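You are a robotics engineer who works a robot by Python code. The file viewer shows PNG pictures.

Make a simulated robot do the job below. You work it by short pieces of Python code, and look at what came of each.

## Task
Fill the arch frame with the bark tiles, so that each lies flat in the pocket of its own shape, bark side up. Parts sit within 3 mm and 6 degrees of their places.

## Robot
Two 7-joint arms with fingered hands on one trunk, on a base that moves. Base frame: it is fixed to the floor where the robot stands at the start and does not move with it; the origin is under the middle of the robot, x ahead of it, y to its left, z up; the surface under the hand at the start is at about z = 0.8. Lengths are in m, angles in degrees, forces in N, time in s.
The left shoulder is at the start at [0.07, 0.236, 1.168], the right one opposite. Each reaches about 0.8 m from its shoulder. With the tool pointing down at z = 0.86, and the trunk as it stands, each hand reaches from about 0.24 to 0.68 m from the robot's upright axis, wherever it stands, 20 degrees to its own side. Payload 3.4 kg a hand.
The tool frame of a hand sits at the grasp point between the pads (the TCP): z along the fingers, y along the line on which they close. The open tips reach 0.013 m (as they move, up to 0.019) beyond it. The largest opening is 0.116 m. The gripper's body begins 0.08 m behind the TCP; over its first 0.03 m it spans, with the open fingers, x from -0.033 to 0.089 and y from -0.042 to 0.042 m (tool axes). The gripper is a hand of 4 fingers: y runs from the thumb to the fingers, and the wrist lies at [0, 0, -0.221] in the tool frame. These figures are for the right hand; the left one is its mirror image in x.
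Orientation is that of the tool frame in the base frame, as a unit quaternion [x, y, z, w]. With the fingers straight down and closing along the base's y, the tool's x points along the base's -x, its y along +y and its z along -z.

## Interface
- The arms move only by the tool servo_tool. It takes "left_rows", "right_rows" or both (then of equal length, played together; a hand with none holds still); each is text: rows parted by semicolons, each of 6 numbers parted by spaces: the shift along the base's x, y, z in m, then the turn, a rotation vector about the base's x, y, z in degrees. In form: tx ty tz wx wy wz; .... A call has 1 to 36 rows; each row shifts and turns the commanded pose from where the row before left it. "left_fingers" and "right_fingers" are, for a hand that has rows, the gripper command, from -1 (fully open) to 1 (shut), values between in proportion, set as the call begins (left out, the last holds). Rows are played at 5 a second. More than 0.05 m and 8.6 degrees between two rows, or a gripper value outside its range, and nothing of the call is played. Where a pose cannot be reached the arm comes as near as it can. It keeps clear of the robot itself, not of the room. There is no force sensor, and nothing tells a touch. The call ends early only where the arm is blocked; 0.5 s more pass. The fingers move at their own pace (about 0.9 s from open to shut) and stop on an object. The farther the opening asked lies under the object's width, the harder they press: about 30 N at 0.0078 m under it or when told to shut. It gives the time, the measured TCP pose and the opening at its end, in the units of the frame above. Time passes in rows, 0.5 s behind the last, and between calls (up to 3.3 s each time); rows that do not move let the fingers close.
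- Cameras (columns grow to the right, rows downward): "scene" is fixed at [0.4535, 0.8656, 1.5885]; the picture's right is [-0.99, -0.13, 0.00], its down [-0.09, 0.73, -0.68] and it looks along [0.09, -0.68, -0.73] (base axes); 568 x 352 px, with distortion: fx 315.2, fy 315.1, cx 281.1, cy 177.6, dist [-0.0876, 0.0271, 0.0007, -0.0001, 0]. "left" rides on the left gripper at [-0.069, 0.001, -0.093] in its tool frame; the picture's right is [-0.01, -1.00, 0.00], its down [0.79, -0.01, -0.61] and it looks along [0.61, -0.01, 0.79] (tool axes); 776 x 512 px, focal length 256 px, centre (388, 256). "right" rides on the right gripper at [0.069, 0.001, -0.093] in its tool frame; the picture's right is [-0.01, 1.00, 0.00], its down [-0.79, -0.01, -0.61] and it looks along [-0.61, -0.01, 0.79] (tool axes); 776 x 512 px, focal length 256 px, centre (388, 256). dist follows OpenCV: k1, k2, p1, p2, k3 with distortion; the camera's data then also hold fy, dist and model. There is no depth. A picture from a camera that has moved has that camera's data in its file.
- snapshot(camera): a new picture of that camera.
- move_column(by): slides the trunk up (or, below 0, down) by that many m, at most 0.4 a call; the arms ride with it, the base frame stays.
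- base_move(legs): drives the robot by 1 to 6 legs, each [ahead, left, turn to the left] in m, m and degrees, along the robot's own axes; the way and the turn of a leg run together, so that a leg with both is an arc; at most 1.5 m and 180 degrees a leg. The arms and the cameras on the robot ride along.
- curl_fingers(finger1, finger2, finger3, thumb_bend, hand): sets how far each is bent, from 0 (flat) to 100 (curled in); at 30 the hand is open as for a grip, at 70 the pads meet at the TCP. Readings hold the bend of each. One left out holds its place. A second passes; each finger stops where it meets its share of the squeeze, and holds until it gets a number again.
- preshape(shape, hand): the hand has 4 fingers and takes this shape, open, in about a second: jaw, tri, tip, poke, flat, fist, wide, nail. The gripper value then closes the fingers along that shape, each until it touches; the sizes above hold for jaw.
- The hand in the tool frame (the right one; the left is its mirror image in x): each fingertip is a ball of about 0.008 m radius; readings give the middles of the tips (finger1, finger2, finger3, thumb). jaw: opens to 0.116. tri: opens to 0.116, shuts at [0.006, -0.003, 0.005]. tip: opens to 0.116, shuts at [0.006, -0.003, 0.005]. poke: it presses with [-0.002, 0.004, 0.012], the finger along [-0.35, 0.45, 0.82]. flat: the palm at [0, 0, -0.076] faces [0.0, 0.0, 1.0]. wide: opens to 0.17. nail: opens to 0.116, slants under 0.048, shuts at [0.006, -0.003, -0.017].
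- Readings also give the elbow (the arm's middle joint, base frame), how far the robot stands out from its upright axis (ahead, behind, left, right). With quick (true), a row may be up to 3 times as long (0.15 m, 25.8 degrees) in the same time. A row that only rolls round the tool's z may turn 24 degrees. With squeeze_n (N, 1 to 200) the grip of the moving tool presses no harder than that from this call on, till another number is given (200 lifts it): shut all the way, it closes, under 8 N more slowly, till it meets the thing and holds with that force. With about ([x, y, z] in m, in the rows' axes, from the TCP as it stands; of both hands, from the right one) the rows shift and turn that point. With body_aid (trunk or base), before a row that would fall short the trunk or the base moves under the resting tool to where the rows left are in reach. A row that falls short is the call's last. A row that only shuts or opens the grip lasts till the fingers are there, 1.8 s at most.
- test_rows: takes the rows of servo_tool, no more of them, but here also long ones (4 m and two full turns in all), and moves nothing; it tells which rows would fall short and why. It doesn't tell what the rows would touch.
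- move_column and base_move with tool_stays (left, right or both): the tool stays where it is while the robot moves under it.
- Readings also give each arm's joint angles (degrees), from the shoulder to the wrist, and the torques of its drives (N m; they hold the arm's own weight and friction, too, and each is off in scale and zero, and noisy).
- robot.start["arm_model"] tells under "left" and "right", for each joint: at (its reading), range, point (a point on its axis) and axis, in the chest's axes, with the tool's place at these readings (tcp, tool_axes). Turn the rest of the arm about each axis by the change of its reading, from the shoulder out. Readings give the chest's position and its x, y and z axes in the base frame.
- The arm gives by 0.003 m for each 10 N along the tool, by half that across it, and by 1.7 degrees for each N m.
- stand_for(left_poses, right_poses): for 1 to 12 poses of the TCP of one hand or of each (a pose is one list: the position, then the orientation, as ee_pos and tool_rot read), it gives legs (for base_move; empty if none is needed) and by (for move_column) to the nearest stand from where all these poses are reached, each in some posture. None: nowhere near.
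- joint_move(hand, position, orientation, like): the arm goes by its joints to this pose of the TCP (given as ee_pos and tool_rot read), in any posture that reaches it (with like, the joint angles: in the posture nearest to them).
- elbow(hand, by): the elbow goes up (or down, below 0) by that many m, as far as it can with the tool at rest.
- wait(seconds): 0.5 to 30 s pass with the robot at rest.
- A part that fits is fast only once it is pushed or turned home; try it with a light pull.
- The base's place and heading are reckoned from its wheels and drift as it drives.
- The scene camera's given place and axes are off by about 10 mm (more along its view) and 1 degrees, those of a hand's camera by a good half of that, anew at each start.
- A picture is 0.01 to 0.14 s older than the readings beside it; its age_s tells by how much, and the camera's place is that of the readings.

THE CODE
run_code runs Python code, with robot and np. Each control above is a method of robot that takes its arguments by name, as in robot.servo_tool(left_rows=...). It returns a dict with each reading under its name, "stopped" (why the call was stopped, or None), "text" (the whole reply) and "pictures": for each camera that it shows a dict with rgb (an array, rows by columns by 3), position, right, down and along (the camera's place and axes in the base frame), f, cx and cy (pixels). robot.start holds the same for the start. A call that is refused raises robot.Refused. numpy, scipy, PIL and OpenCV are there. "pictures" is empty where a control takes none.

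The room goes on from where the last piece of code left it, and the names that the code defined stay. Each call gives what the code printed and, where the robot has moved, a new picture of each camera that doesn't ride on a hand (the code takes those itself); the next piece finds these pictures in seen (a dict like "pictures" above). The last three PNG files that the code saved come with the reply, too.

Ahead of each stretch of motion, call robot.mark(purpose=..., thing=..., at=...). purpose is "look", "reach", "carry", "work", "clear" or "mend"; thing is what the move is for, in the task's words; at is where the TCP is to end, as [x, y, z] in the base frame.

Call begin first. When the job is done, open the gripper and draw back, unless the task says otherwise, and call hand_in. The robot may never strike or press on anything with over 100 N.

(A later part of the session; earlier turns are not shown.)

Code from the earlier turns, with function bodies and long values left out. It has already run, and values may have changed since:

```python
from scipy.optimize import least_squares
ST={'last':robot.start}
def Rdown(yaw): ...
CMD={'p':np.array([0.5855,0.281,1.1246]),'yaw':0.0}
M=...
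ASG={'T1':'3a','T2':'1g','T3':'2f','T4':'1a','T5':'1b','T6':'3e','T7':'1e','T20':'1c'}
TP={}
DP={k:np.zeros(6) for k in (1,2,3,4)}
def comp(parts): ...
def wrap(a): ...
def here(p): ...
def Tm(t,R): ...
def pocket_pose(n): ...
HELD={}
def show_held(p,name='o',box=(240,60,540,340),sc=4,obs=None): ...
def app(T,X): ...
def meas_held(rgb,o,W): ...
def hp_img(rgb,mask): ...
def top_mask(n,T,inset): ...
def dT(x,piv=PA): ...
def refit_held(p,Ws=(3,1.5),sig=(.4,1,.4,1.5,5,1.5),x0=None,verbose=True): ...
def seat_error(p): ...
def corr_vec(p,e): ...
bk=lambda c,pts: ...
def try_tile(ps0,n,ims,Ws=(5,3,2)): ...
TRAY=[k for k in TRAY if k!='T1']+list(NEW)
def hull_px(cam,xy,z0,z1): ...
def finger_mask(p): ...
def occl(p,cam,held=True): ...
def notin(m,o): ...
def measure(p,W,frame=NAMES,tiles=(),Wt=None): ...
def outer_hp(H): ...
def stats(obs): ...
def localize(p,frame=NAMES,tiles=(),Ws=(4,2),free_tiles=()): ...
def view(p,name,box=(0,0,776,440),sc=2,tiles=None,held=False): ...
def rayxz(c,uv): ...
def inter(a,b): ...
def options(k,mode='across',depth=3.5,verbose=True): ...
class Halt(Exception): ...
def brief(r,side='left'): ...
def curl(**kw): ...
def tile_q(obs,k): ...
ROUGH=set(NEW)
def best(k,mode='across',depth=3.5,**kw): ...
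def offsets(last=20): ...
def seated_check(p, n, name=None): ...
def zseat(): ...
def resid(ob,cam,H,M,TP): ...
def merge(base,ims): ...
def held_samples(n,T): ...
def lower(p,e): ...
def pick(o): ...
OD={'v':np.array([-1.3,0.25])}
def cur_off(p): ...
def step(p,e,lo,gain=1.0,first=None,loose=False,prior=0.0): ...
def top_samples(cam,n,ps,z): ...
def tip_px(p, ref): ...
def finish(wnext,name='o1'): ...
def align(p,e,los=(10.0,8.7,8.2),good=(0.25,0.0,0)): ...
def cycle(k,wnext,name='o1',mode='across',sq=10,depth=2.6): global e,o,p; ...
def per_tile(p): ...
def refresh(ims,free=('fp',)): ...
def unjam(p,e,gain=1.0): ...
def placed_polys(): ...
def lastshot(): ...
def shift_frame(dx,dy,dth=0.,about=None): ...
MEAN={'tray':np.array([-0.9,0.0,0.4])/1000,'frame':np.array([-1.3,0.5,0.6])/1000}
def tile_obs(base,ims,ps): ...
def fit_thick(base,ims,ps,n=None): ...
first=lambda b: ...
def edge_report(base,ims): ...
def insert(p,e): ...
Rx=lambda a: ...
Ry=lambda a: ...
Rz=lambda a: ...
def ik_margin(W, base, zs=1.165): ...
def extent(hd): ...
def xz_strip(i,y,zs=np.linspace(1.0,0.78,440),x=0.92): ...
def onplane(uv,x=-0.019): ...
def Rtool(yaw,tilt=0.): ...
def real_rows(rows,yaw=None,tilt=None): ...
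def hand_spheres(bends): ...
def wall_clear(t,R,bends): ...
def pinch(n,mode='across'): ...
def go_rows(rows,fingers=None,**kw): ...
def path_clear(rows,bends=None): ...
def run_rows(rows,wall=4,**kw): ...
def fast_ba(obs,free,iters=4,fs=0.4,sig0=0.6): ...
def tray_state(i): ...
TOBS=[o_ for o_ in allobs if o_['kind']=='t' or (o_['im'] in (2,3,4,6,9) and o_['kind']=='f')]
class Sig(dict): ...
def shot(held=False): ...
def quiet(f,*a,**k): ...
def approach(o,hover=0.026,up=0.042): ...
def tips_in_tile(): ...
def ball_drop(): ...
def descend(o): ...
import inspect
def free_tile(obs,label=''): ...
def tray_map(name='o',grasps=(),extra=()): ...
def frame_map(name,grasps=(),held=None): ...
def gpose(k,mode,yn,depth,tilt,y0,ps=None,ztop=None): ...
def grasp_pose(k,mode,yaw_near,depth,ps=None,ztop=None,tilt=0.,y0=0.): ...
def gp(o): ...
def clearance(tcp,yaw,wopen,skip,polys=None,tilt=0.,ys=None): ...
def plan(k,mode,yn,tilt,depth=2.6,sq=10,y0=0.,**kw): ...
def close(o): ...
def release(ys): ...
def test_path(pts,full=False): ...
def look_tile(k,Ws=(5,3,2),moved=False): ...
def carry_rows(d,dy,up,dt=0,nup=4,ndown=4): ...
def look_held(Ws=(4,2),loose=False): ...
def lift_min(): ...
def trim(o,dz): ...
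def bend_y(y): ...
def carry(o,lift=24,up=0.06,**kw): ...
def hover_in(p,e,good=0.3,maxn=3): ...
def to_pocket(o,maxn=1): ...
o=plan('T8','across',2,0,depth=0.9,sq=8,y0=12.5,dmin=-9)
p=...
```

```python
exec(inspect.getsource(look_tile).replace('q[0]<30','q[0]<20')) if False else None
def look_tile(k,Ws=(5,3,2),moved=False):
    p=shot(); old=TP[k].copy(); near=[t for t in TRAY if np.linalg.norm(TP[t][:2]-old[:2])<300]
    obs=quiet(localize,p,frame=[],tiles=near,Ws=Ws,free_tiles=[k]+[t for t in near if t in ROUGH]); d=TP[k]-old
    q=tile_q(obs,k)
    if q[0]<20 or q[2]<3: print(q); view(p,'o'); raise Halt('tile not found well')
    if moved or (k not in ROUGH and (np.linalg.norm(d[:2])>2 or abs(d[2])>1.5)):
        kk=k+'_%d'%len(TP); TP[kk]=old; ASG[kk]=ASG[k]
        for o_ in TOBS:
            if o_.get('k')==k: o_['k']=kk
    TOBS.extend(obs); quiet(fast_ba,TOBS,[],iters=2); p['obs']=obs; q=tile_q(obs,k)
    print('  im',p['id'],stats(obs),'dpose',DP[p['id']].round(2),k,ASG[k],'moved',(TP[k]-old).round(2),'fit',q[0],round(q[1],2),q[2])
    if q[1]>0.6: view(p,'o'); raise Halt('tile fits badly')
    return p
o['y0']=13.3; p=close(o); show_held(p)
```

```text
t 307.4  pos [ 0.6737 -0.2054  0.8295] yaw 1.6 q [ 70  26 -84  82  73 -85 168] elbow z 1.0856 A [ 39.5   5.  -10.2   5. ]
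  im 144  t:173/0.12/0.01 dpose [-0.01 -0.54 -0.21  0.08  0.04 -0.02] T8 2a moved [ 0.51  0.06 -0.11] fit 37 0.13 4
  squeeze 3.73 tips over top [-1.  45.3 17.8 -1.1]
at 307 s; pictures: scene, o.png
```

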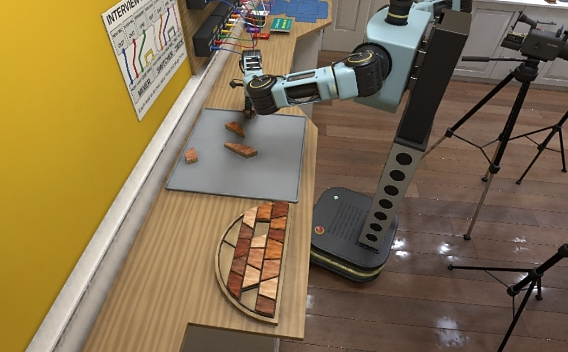

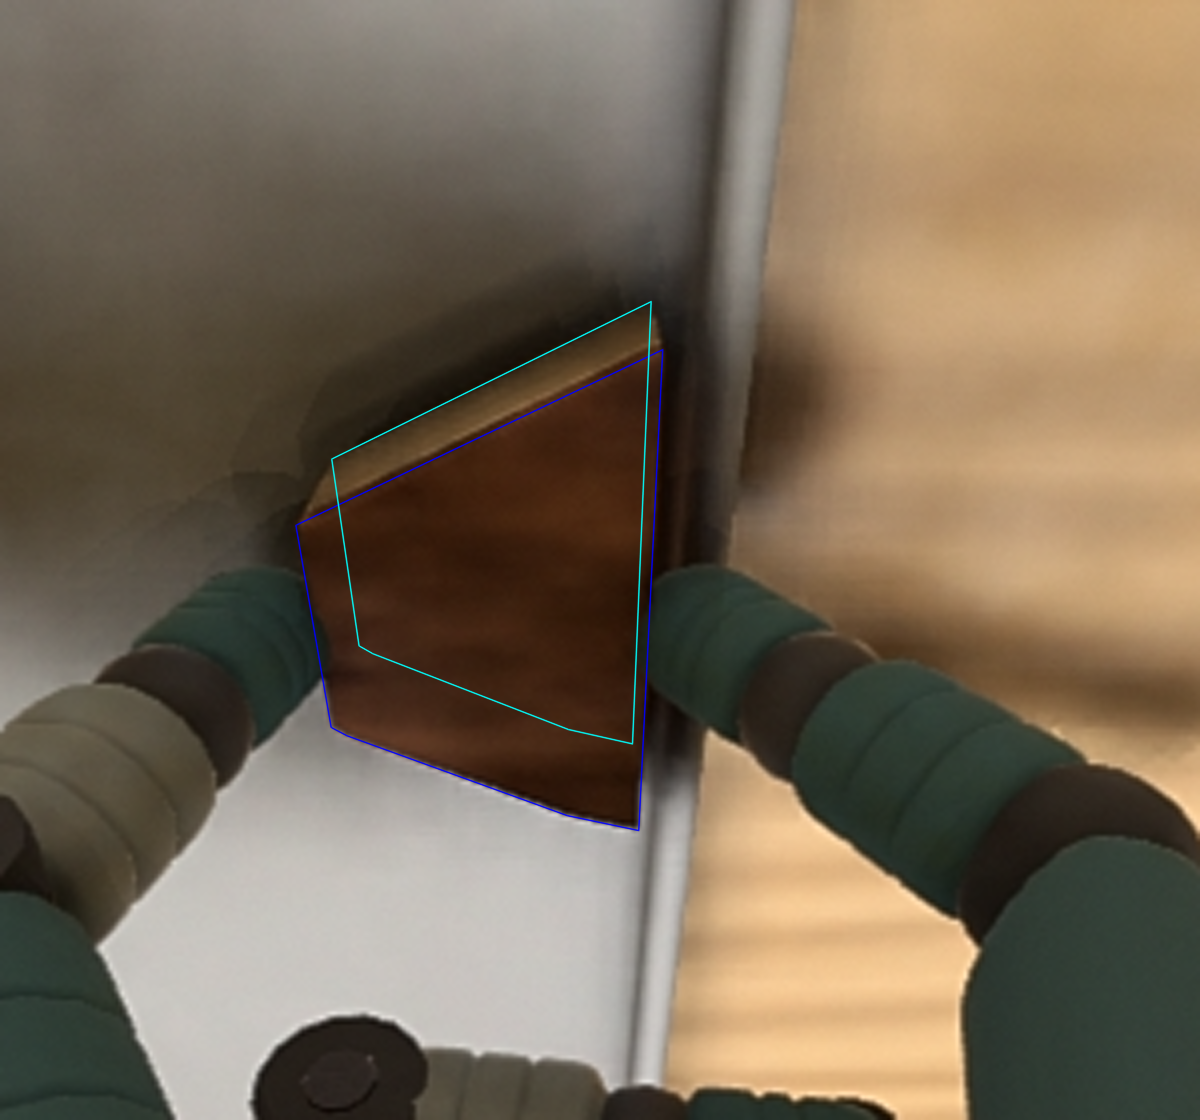

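```python
p,e=to_pocket(o); show_held(p)
```

```text
t 314.1  pos [0.5338 0.5851 0.871 ] yaw -89.7 q [  81  108 -108   44  112  -73  -46] elbow z 1.171 A [ 40.9   4.8 -10.3   5.3]
  im 145  f:48/0.13/0.00 o:59/0.06/0.00 s:333/0.37/0.00 dpose [0.16 1.28 0.74 0.05 0.12 0.04]
  in hand [-0.27  0.16 -0.22  1.    2.47  0.08] edges [(0, 90, np.float64(0.17)), (1, 20, np.float64(0.14)), (2, 31, np.float64(0.28))] ncc 0.9
  seat {'dxy': [1.31, 0.12], 'dth': 0.06, 'lift': 23.65, 'lo': 22.65, 'hi': 25.33, 'gap': -0.6, 'tilt': [1.25, -2.57]}
  tips [-0.4 43.  14.2 -1.8] lift_min 10.1
 t 315.2  pos [0.5336 0.5864 0.8578] yaw -89.7 q [  83  106 -114   42  115  -71  -48] elbow z 1.1654 A [ 40.9   4.8 -10.3   5.3]
  im 146  f:49/0.12/0.00 o:64/0.06/0.00 s:375/0.34/0.01 dpose [0.15 0.12 0.38 0.04 0.1  0.04]
  in hand [-0.28  0.25 -0.32  1.    2.64  0.1 ] edges [(0, 90, np.float64(0.39)), (1, 28, np.float64(0.14)), (2, 28, np.float64(0.27))] ncc 0.9
  seat {'dxy': [0.72, 0.51], 'dth': 0.05, 'lift': 10.57, 'lo': 9.52, 'hi': 12.34, 'gap': -0.12, 'tilt': [1.26, -2.72]}
  asked [-0.44 -0.15] -13.14 got [ -0.68   0.36 -13.17] off [-0.41  0.44  1.75] tq [-1.34, 1.62, 3.53, -2.43]
at 315 s; pictures: scene, o.png
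```

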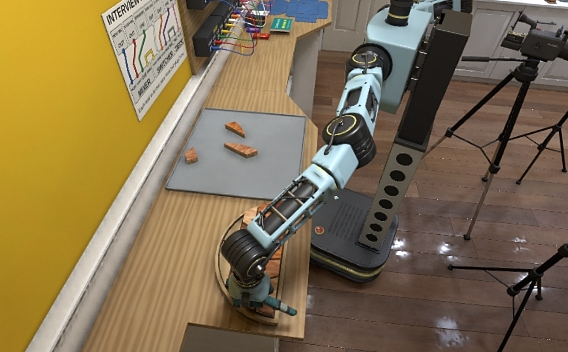

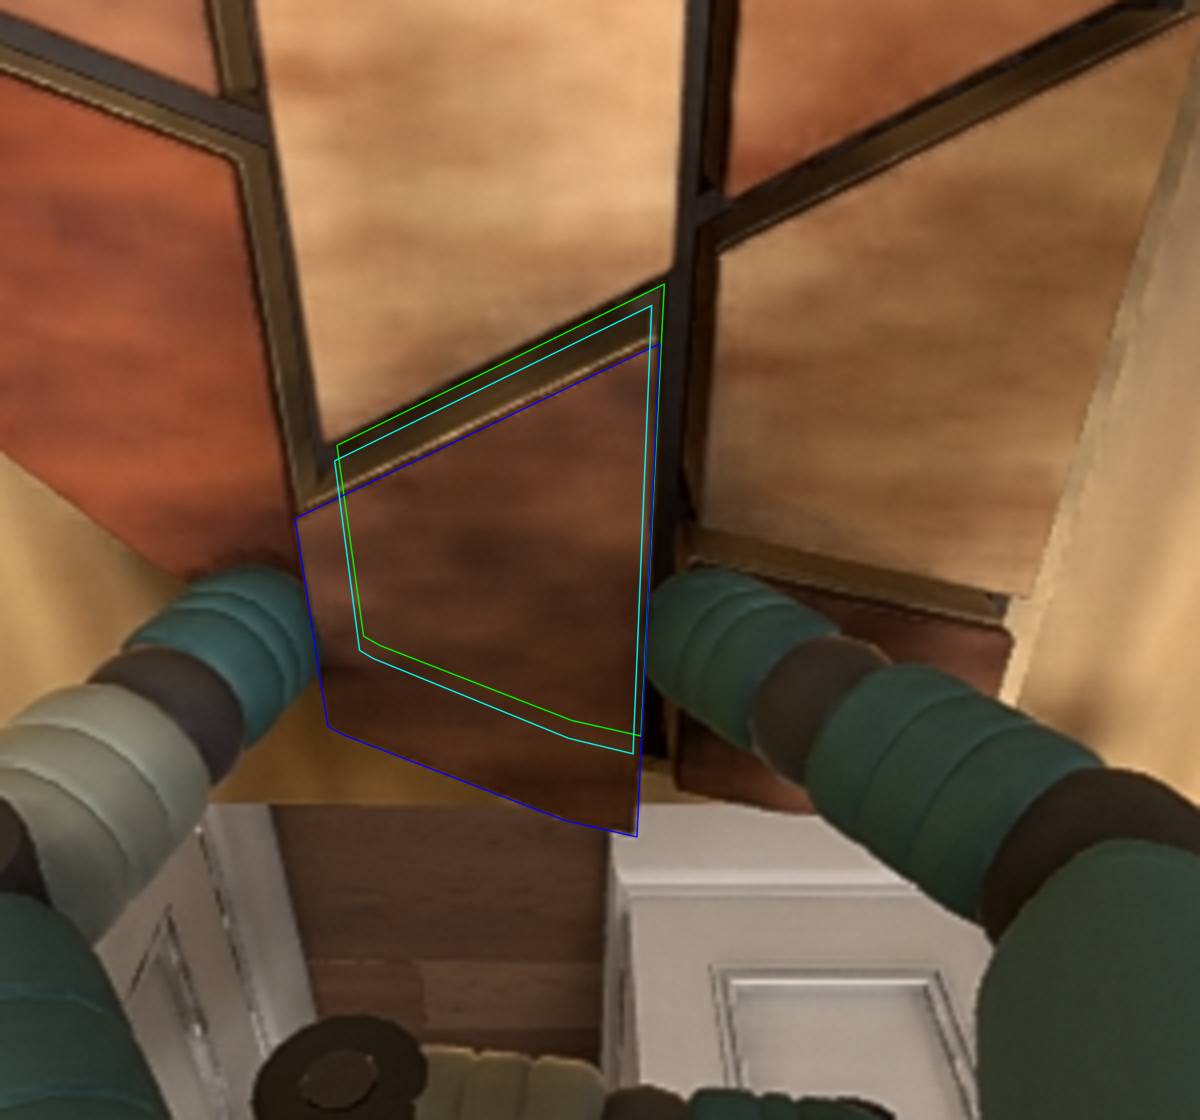

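```python
def nudge(p,e,dz=0.5,aim=(0.15,0.05),gain=1.0):
    e=dict(e); e['dxy']=e['dxy']-np.array(aim); HELD['air']=HELD['x'].copy()
    return step(p,e,e['lo']-dz,gain=gain)
p,e=nudge(p,e,0.4); show_held(p)
```

```text
t 316.0  pos [0.5315 0.5862 0.8574] yaw -89.7 q [  82  107 -113   43  115  -71  -48] elbow z 1.1661 A [ 40.9   4.8 -10.5   4.3]
  im 147  f:49/0.15/0.00 o:63/0.04/0.00 s:409/0.39/0.01 dpose [0.49 0.54 0.92 0.04 0.15 0.08]
  in hand [-0.19  0.54 -0.39  1.27  2.73  0.13] edges [(0, 88, np.float64(0.27)), (1, 26, np.float64(0.11)), (2, 25, np.float64(0.27))] ncc 0.89
  seat {'dxy': [-0.1, 0.31], 'dth': 0.04, 'lift': 10.49, 'lo': 9.33, 'hi': 12.39, 'gap': 0.47, 'tilt': [1.55, -2.82]}
  asked [-0.55 -0.45] -0.4 got [-1.02 -0.33 -0.09] off [-0.88  0.56  2.06] tq [-1.19, 2.86, 2.92, -2.49]
at 316 s; pictures: scene, o.png
```

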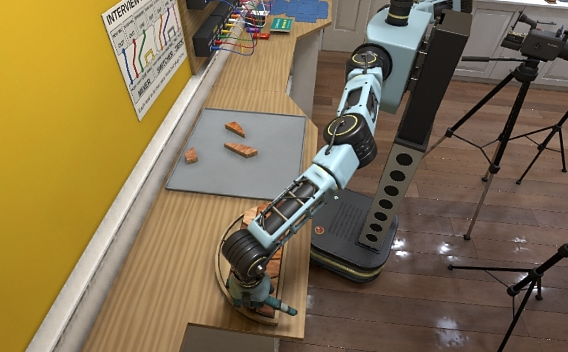

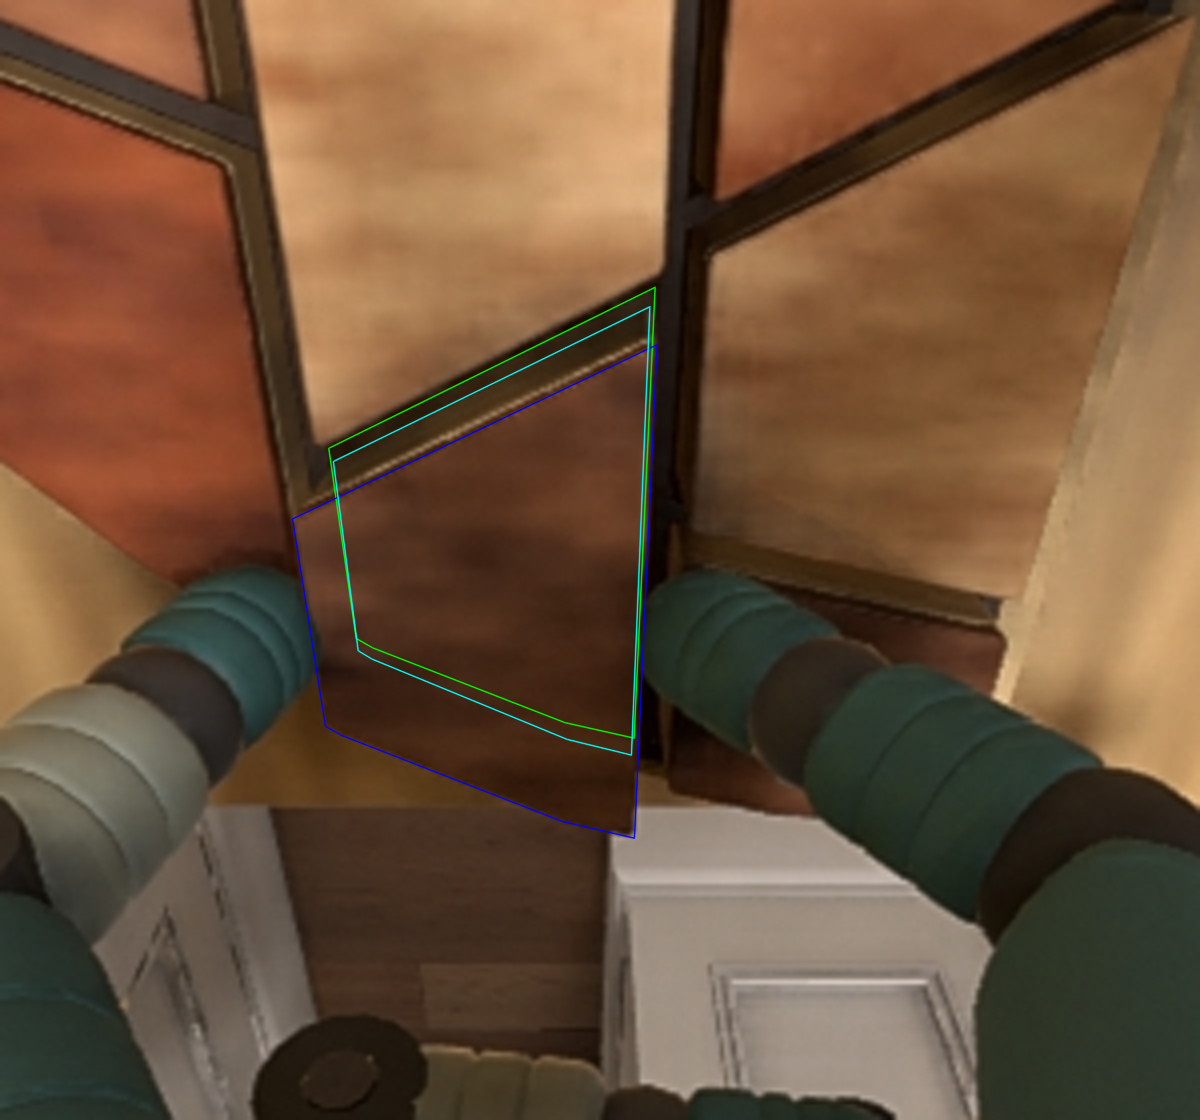

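```python
p=finish((44.5,-20),'o1'); print(ST['last']['left_bend'])
for k,yn in (('T14',-200),('T14',-20),('T13',-217),('T13',-37)): plan(k,'across',yn,0,depth=0.9,y0=11.5)
o4={k:plan(k,'across',yn,0,depth=0.9,y0=11.5) for k,yn in (('T14',-200),('T13',-217))}
gr=[]
for k,o_ in o4.items():
    tp,yp,w=gpose(k,'across',o_['yp'],0.9,0,0,pocket_pose(ASG[k]),zseat()); gr.append((tp,yp,0,w))
frame_map('o2',gr)
```

```text
t 317.4  pos [0.5311 0.5865 0.8571] yaw -89.7 q [  82  107 -113   43  115  -71  -48] elbow z 1.1641 A [ 44.8   4.9 -12.2   4.1]
  im 148  f:49/0.08/0.00 o:64/0.14/0.00 s:478/0.33/0.01 dpose [ 0.27  0.54  0.74 -0.03  0.11  0.15]
  seated 2a off [-0.68  0.69  0.2 ] n 57 mad 0.24 out 0.0
  free fit 2a dz -0.39 tilt [ 1.5 -0.7] mad 0.14
[44.0, 100.0, 0.0, 66.0]
plan T14 4a across pick [0.698 0.033 0.829] -200 place [0.612 0.49  0.847] -82 w 34.7 side gaps 7.9 -1.7 tray clear (36.7, 'T13') frame clear (-10.5, '3c') wall 140.3 every row is in reach
plan T14 4a across pick [0.654 0.024 0.829] -20 place [0.639 0.455 0.847] 98 w 34.7 side gaps 7.9 -1.7 tray clear (44.2, 'T13') frame clear (-10.5, '3c') wall 150.2 every row is in reach
plan T13 4b across pick [ 0.746 -0.092  0.829] -217 place [0.615 0.406 0.847] -97 w 31.3 side gaps 9.6 0.0 tray clear (69.6, 'T14') frame clear (-16.4, '3d') wall 70.1 every row is in reach
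plan T13 4b across pick [ 0.701 -0.087  0.829] -37 place [0.633 0.365 0.847] 83 w 31.3 side gaps 9.6 0.0 tray clear (62.8, 'T14') frame clear (-16.4, '3d') wall 113.6 every row is in reach
plan T14 4a across pick [0.698 0.033 0.829] -200 place [0.612 0.49  0.847] -82 w 34.7 side gaps 7.9 -1.7 tray clear (36.7, 'T13') frame clear (-10.5, '3c') wall 140.3 every row is in reach
plan T13 4b across pick [ 0.746 -0.092  0.829] -217 place [0.615 0.406 0.847] -97 w 31.3 side gaps 9.6 0.0 tray clear (69.6, 'T14') frame clear (-16.4, '3d') wall 70.1 every row is in reach
at 317 s; pictures: scene, o1.png, o2.png
```

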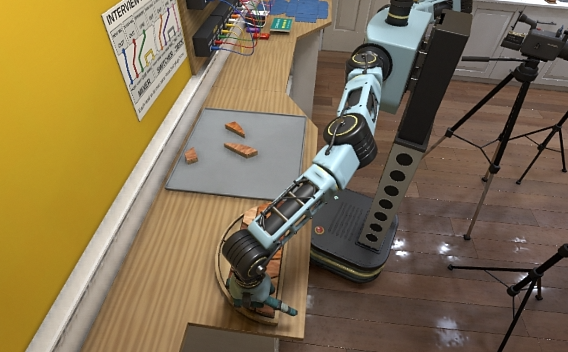

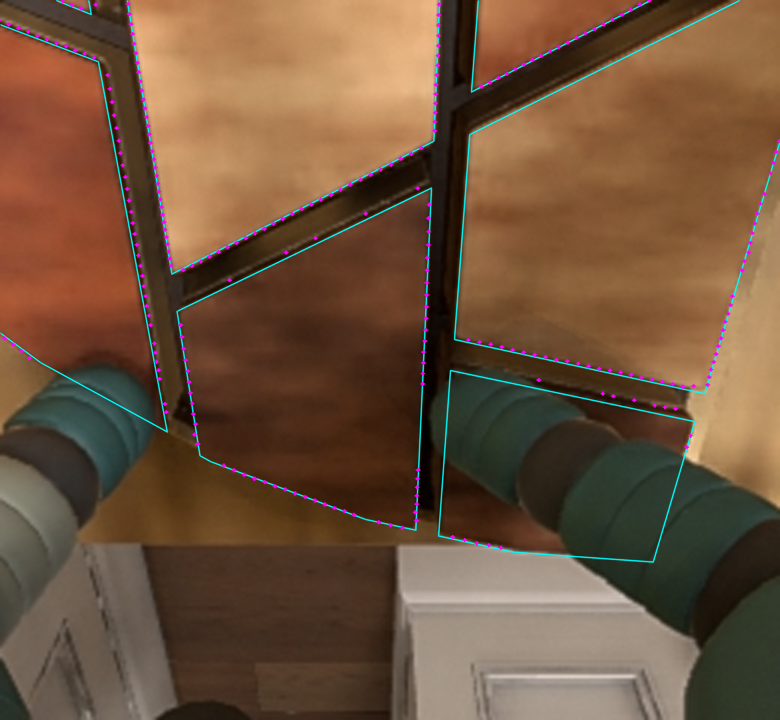

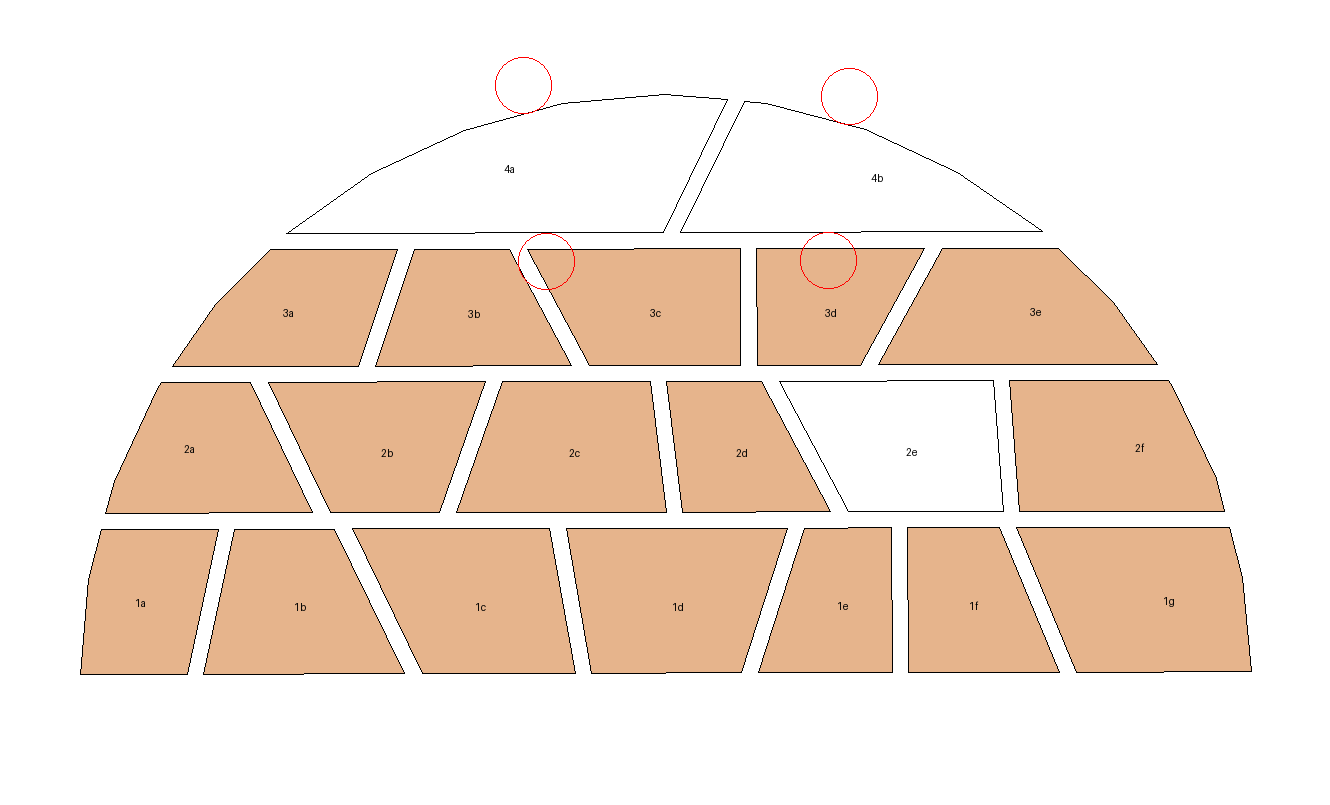

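```python
MEAN['tray']=np.array([-0.0019,0.0001,0.0016])
o=plan('T14','across',-200,0,depth=1.0,sq=8,y0=12.0,dmin=-9)
p=approach(o); tips=np.array(ST['last']['left_fingertips'])*1000; assert tips[3,1]<-18.5
p=descend(o); print('depth',o['depth']-o['e'][2])
view(p,'o',box=(200,0,560,400),sc=2.8)
```

```text
plan T14 4a across pick [0.698 0.034 0.829] -200 place [0.611 0.49  0.847] -82 w 34.7 side gaps 7.4 -1.2 tray clear (37.1, 'T13') frame clear (-10.5, '3c') wall 140.1 every row is in reach
 t 323.0  pos [0.6995 0.036  0.8532] yaw 160.1 q [ 70  69 -83 105  80 -80 -53] elbow z 1.1286 A [ 46.3   4.8 -20.7   3.4]
  im 149  t:181/0.15/0.00 dpose [ 0.44 -1.1   0.24  0.01 -0.04  0.01] T14 4a moved [ 0.02  0.08 -0.02] fit 167 0.16 7
 t 324.2  pos [0.6981 0.0348 0.8305] yaw 160.1 q [ 68  68 -84 104  78 -77 -53] elbow z 1.1239 A [ 46.3   4.8 -20.7   3.4]
  im 150  t:198/0.12/0.01 dpose [-0.31 -0.09 -0.44  0.01  0.01 -0.02] T14 4a moved [-0.02  0.01  0.  ] fit 188 0.15 7
  grasp error (tool axes) [0.08 0.49 0.5 ] 0.09 off [-1.26  0.59  0.89]
depth 0.5031308088417886
at 324 s; pictures: scene, o.png
```

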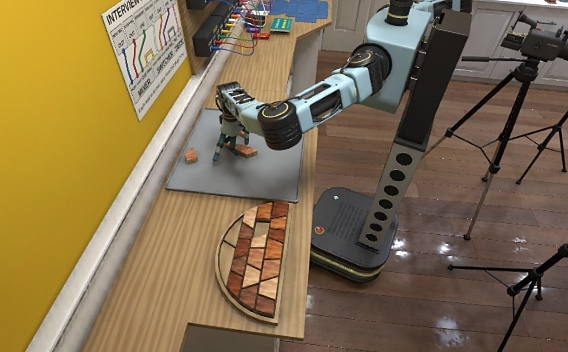

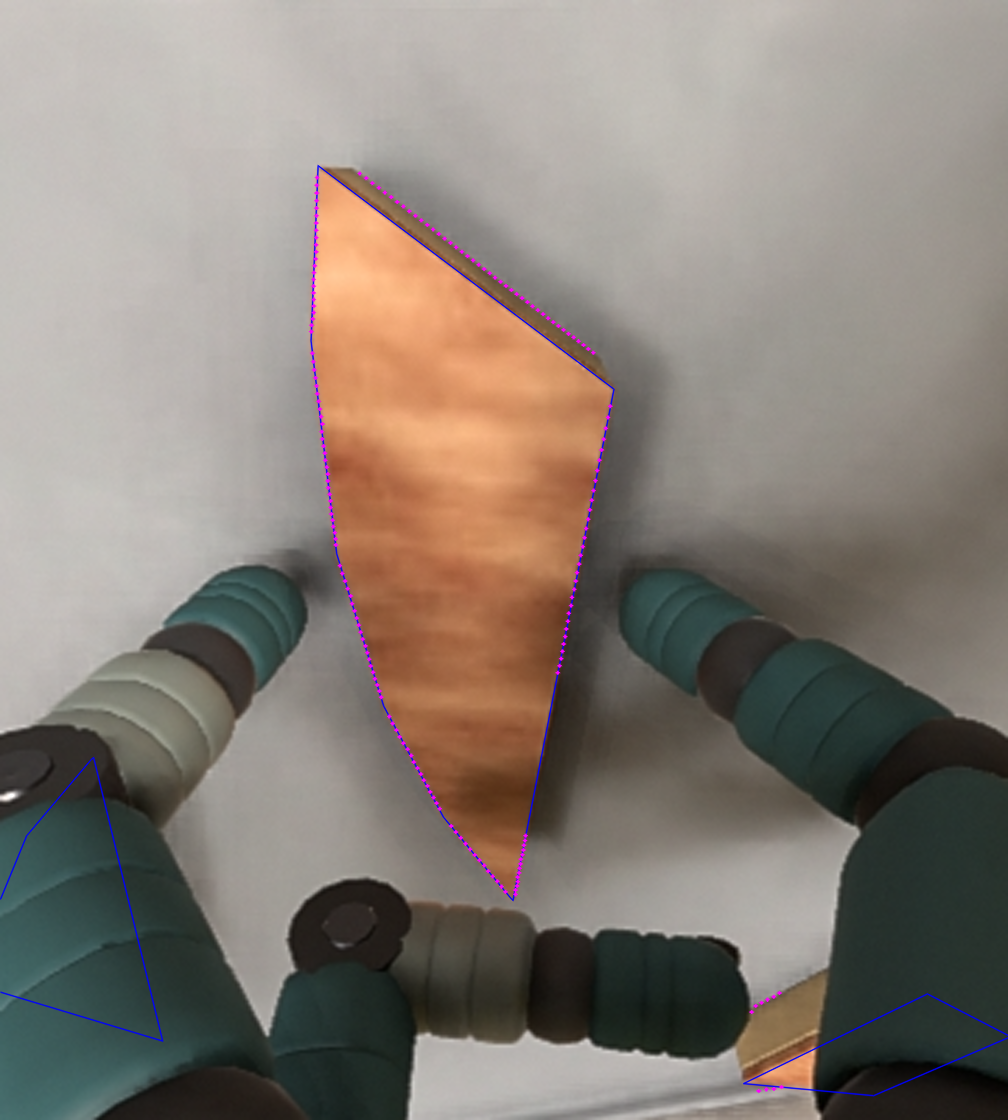

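```python
def solve_move(p,lift,aim=(0.15,0.05),level=True):
    # shift, lean and turn of the tool that put the held tile's underside over its pocket at this lift
    n=HELD['n']; t,R=here(p); pp=pocket_pose(n); ax=Rdown(CMD['yaw']).apply([1,0,0]); R0=Rtool(CMD['yaw'],CMD['tilt'])
    def f(x):
        Rn=Rtool(CMD['yaw']+x[4],CMD['tilt']+x[3])*R0.inv()*R; Tw=Tm(t+x[:3]/1000,Rn)@HELD['T']
        cb=app(Tw,np.array([0,0,-M['tz'][1]/1000]))*1000; th=np.degrees(np.arctan2(Tw[1,0]-Tw[0,1],Tw[0,0]+Tw[1,1]))
        return np.r_[cb[:2]-pp[:2]-aim,cb[2]-(M['fz'][0]-M['fz'][1])-lift,wrap(th-pp[2]),np.degrees(Tw[:3,2]@ax) if level else x[3]]
    x=least_squares(f,np.zeros(5)).x; return np.r_[x[:3]/1000,0,x[3],x[4]]
def move_to(p,e,lift,level=False,gain=1.0,prior=0.0,aim=(0.15,0.05),air=True,**kw):
    v=solve_move(p,lift,aim,level); dz=v[2]; v[2]=0
    if not level: v*=gain
    v[:2]+=prior*(cur_off(p)-OD['v'])/1000; t0,R0=here(p); Z=np.array([0,0,1.,0,0,0])
    rows=comp([(0,2,v),(0,3,Z*dz)]) if dz<-0.003 else comp([(0,2,v+Z*dz)])
    if air: HELD['air']=HELD['x'].copy()
    else: HELD.pop('air',None)
    r=run_rows(rows,**kw); p,e=look_held(Ws=(3,2)); t1,R1=here(p)
    print('  asked',(v[:2]*1000).round(2),round(dz*1000,2),v[4:].round(2),'got',((t1-t0)*1000).round(2),'off',((t1-CMD['p'])*1000).round(2),'tq',r['left_joint torques'][:4]); return p,e
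o['y0']=12.3; p=close(o); print(tips_in_tile().round(1)); view(p,'o',box=(200,0,560,400),sc=2.8)
```

```text
t 325.6  pos [0.6981 0.0349 0.8306] yaw 160.1 q [ 68  68 -84 104  78 -77 -53] elbow z 1.1239 A [37.8  5.6 -9.8  5.1]
  im 151  t:167/0.15/0.01 dpose [-0.57  0.29 -0.74  0.    0.05  0.01] T14 4a moved [-0.69 -0.65 -0.11] fit 161 0.17 7
  squeeze 3.14 tips over top [-1.4 45.6 18.2 -0.9]
[[  23.8    5.8   -1.4]
 [ -40.2   35.    45.6]
 [-112.8   26.    18.2]
 [ -23.6    0.5   -0.9]]
at 326 s; pictures: scene, o.png
```

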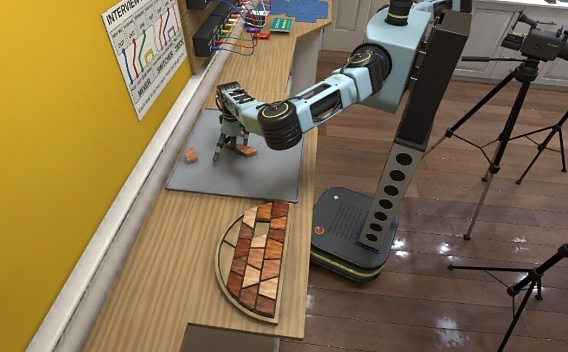

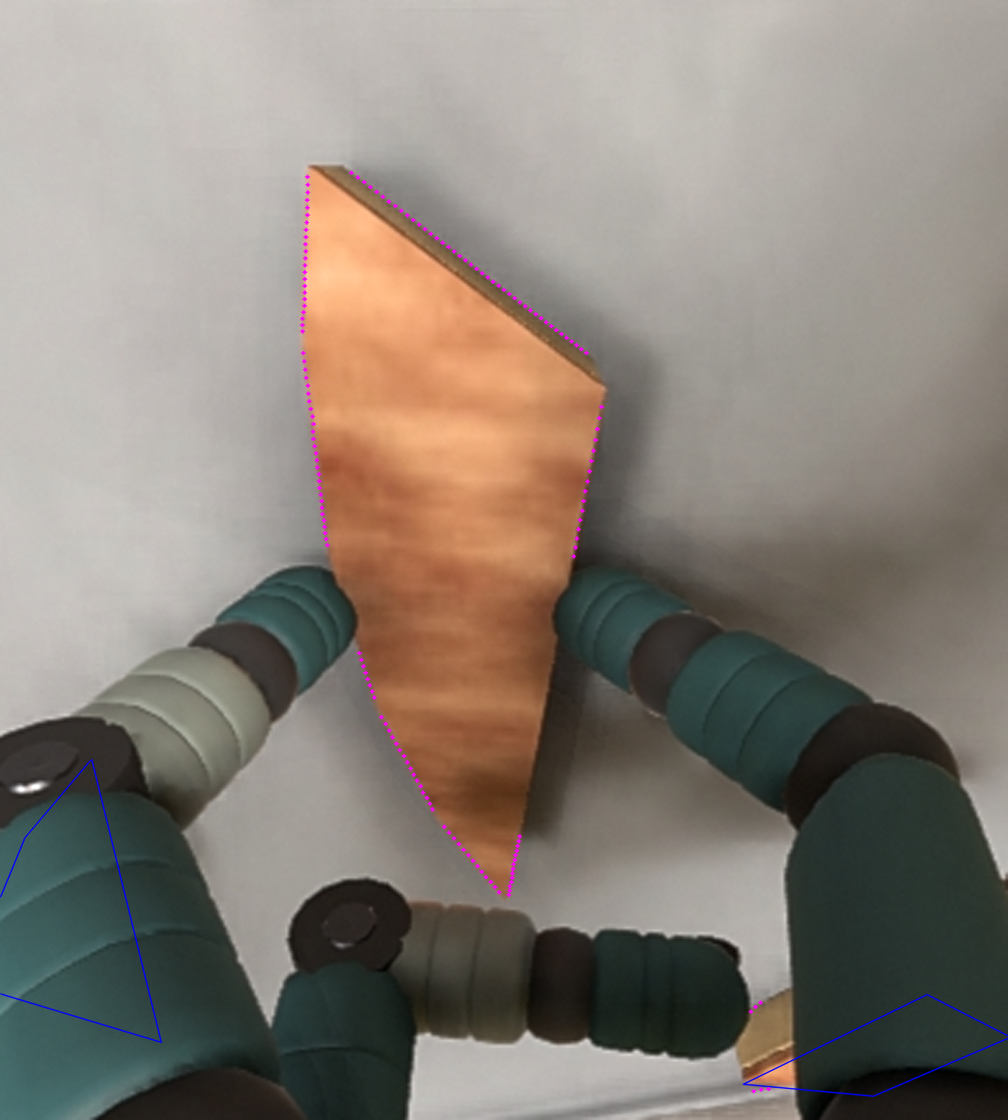

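```python
p,e=carry(o,lift=26,squeeze_n=6); print(tips_in_tile()[:,2].round(1),lift_min()); show_held(p)
```

```text
t 331.2  pos [0.6114 0.4911 0.874 ] yaw -82.3 q [ 69 108 -93  68 106 -71 -16] elbow z 1.1858 A [39.   4.7 -9.8  5.1]
  im 152  f:146/0.18/0.00 o:14/0.12/0.00 s:376/0.24/0.01 dpose [ 0.19 -0.04 -0.43 -0.01  0.04  0.07]
  in hand [ 0.43  0.15 -0.41  0.8   1.13  1.11] edges [(0, 173, np.float64(0.23)), (2, 15, np.float64(0.32))] ncc 0.87
  seat {'dxy': [1.38, 1.4], 'dth': -1.04, 'lift': 25.51, 'lo': 24.26, 'hi': 27.05, 'gap': -2.47, 'tilt': [1.03, -0.97]}
[-0.3 44.2 16.  -1.5] 9.786042461551318
at 331 s; pictures: scene, o.png
```

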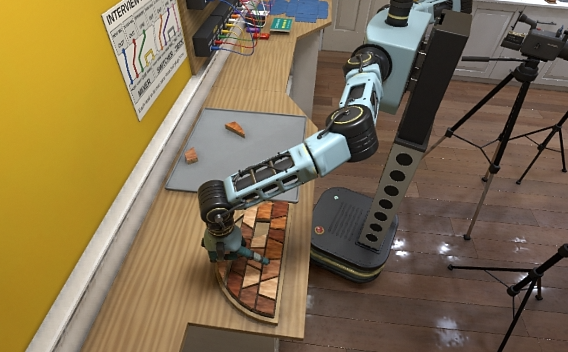

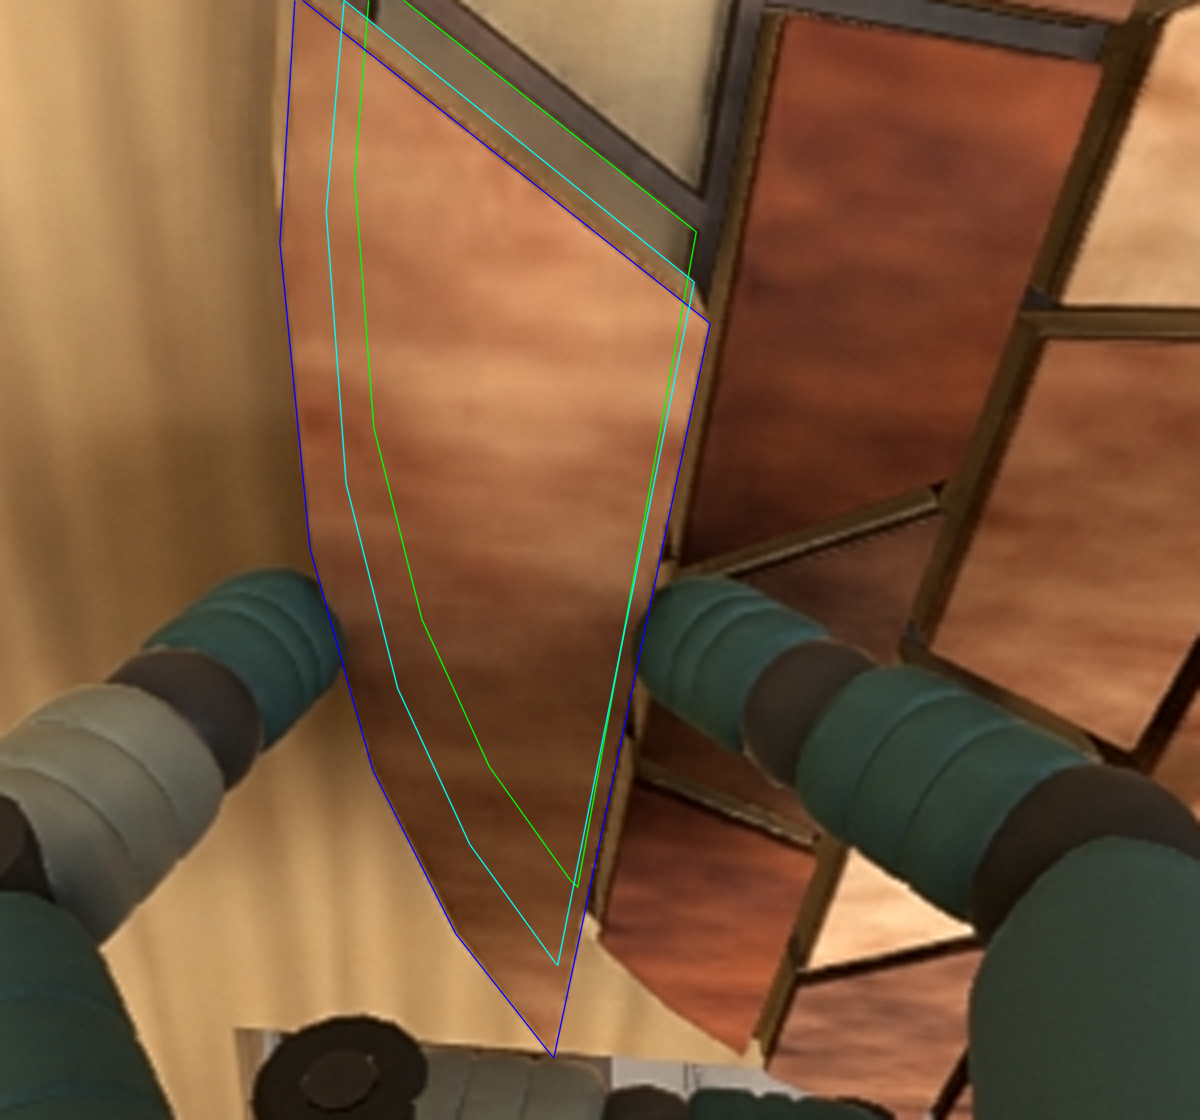

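```python
p,e=move_to(p,e,lift_min()+0.8,level=False,prior=0.6,air=False,squeeze_n=2); show_held(p,box=(240,20,540,340),sc=3.5)
```

```text
t 332.2  pos [0.6108 0.4893 0.8586] yaw -81.6 q [ 68 107 -96  67 107 -68 -15] elbow z 1.1859 A [ 39.    4.7 -10.1   5.4]
  im 153  f:106/0.11/0.00 o:12/0.17/0.00 s:385/0.30/0.06 dpose [-0.5   0.25  0.71 -0.13  0.    0.12]
  in hand [-0.44 -0.05  0.12 -0.31  0.27 -0.28] edges [(0, 164, np.float64(0.29)), (2, 18, np.float64(0.35))] ncc 0.87
  seat {'dxy': [1.21, -1.12], 'dth': 1.24, 'lift': 10.9, 'lo': 10.8, 'hi': 11.03, 'gap': -1.68, 'tilt': [-0.07, -0.12]}
  asked [-0.65 -0.87] -14.93 [-0.    1.04] got [ -0.75  -1.93 -14.39] off [-0.18  0.23  1.89] tq [0.74, 5.0, 4.68, -2.1]
at 332 s; pictures: scene, o.png
```

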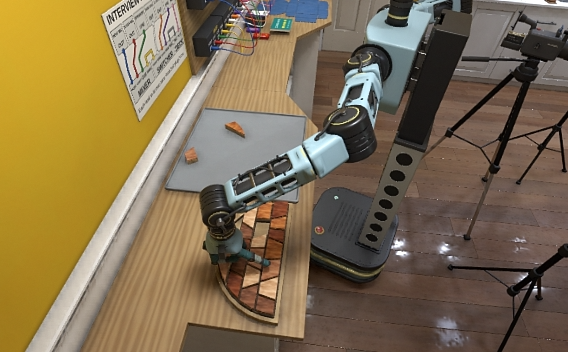

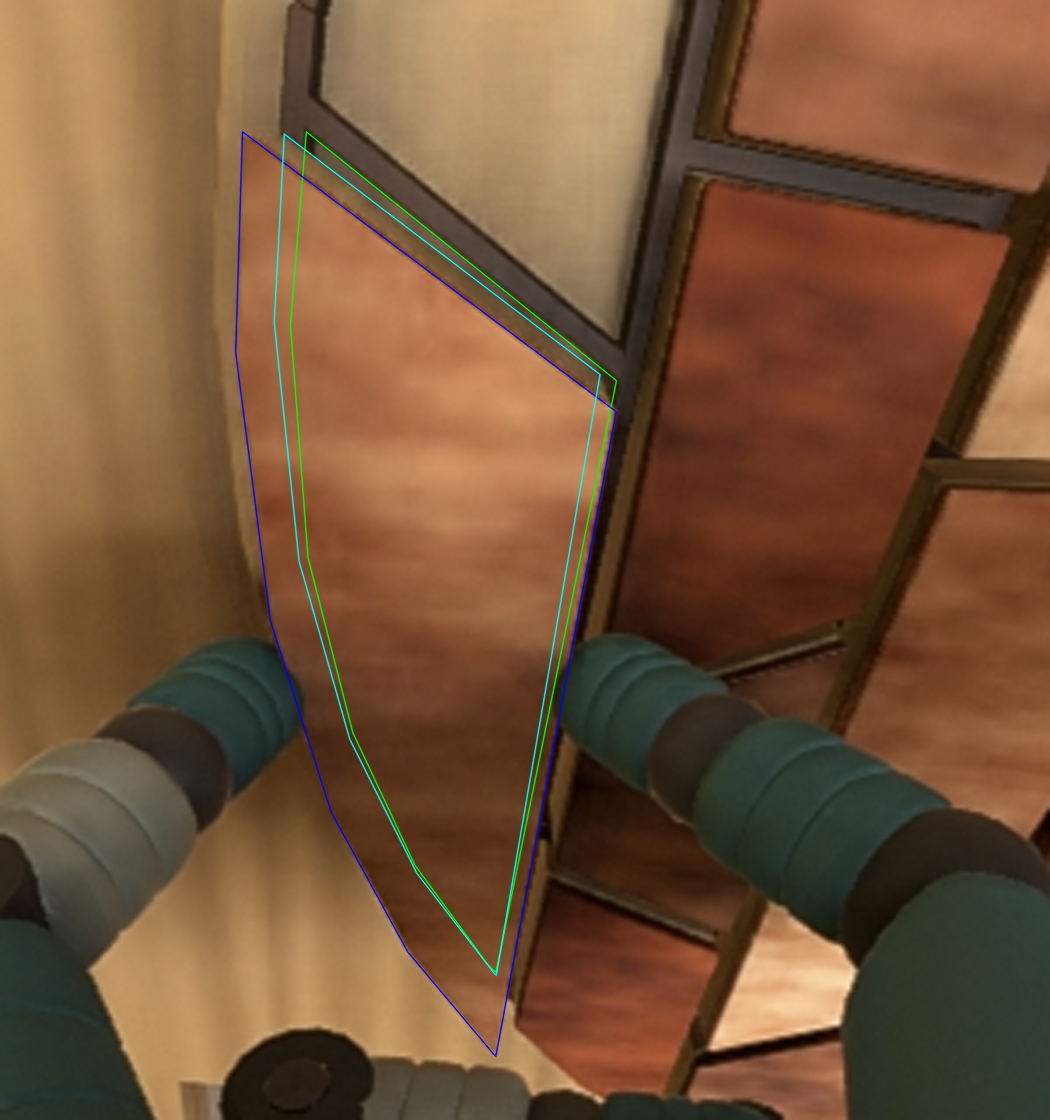

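```python
p,e=move_to(p,e,e['lift']-0.4,gain=0.9,air=False); show_held(p,box=(240,20,540,340),sc=3.5)
```

```text
t 333.1  pos [0.6108 0.488  0.8583] yaw -82.5 q [ 68 107 -96  67 107 -68 -16] elbow z 1.1862 A [ 39.    4.7 -10.1   5.4]
  im 154  f:111/0.13/0.00 o:12/0.10/0.00 s:377/0.27/0.06 dpose [-0.69  0.63  0.68 -0.06  0.05  0.11]
  in hand [-0.45 -0.15  0.    0.13  0.44 -0.37] edges [(0, 163, np.float64(0.26)), (2, 32, np.float64(0.14))] ncc 0.88
  seat {'dxy': [-0.46, -1.38], 'dth': 0.34, 'lift': 10.59, 'lo': 10.32, 'hi': 10.88, 'gap': -0.73, 'tilt': [0.4, -0.13]}
  asked [-0.57  1.37] -0.4 [-0.   -1.11] got [-1.08  0.03 -0.34] off [-0.69 -1.11  1.95] tq [0.18, 5.43, 4.04, -1.79]
at 333 s; pictures: scene, o.png
```

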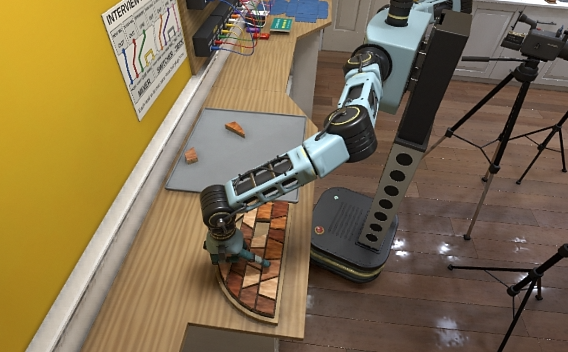

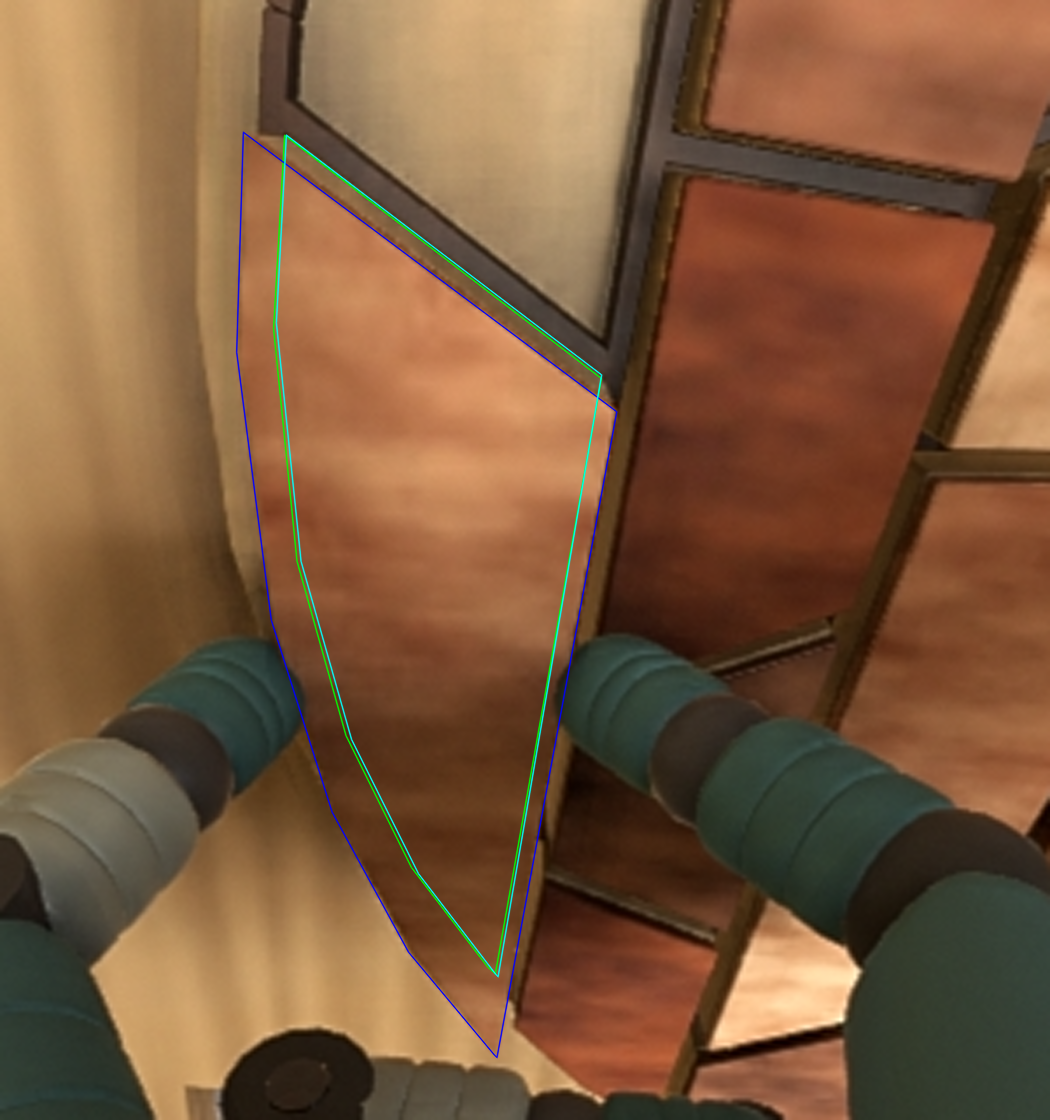

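```python
p,e=move_to(p,e,e['lift']-0.3,gain=0.7,aim=(0.15,0.1)); show_held(p,box=(240,20,540,340),sc=3.5)
```

```text
t 333.9  pos [0.6076 0.491  0.8594] yaw -82.5 q [ 68 107 -96  67 107 -68 -16] elbow z 1.1862 A [ 36.9   5.2 -10.7   5.8]
  im 155  f:107/0.22/0.00 o:12/0.14/0.00 s:357/0.25/0.11 dpose [ 0.86  0.21 -0.17 -0.07  0.05  0.06]
  in hand [-0.68 -0.67  0.23  0.09  0.27 -0.71] edges [(0, 159, np.float64(0.39)), (2, 20, np.float64(0.13))] ncc 0.87
  seat {'dxy': [-1.74, 0.26], 'dth': 0.66, 'lift': 10.69, 'lo': 10.57, 'hi': 10.85, 'gap': -1.87, 'tilt': [0.38, 0.08]}
  asked [0.51 1.1 ] -0.3 [ 0.   -0.24] got [-0.79  1.94  0.31] off [-1.99 -0.27  2.56] tq [-0.02, 5.95, 4.1, -2.01]
at 334 s; pictures: scene, o.png
```

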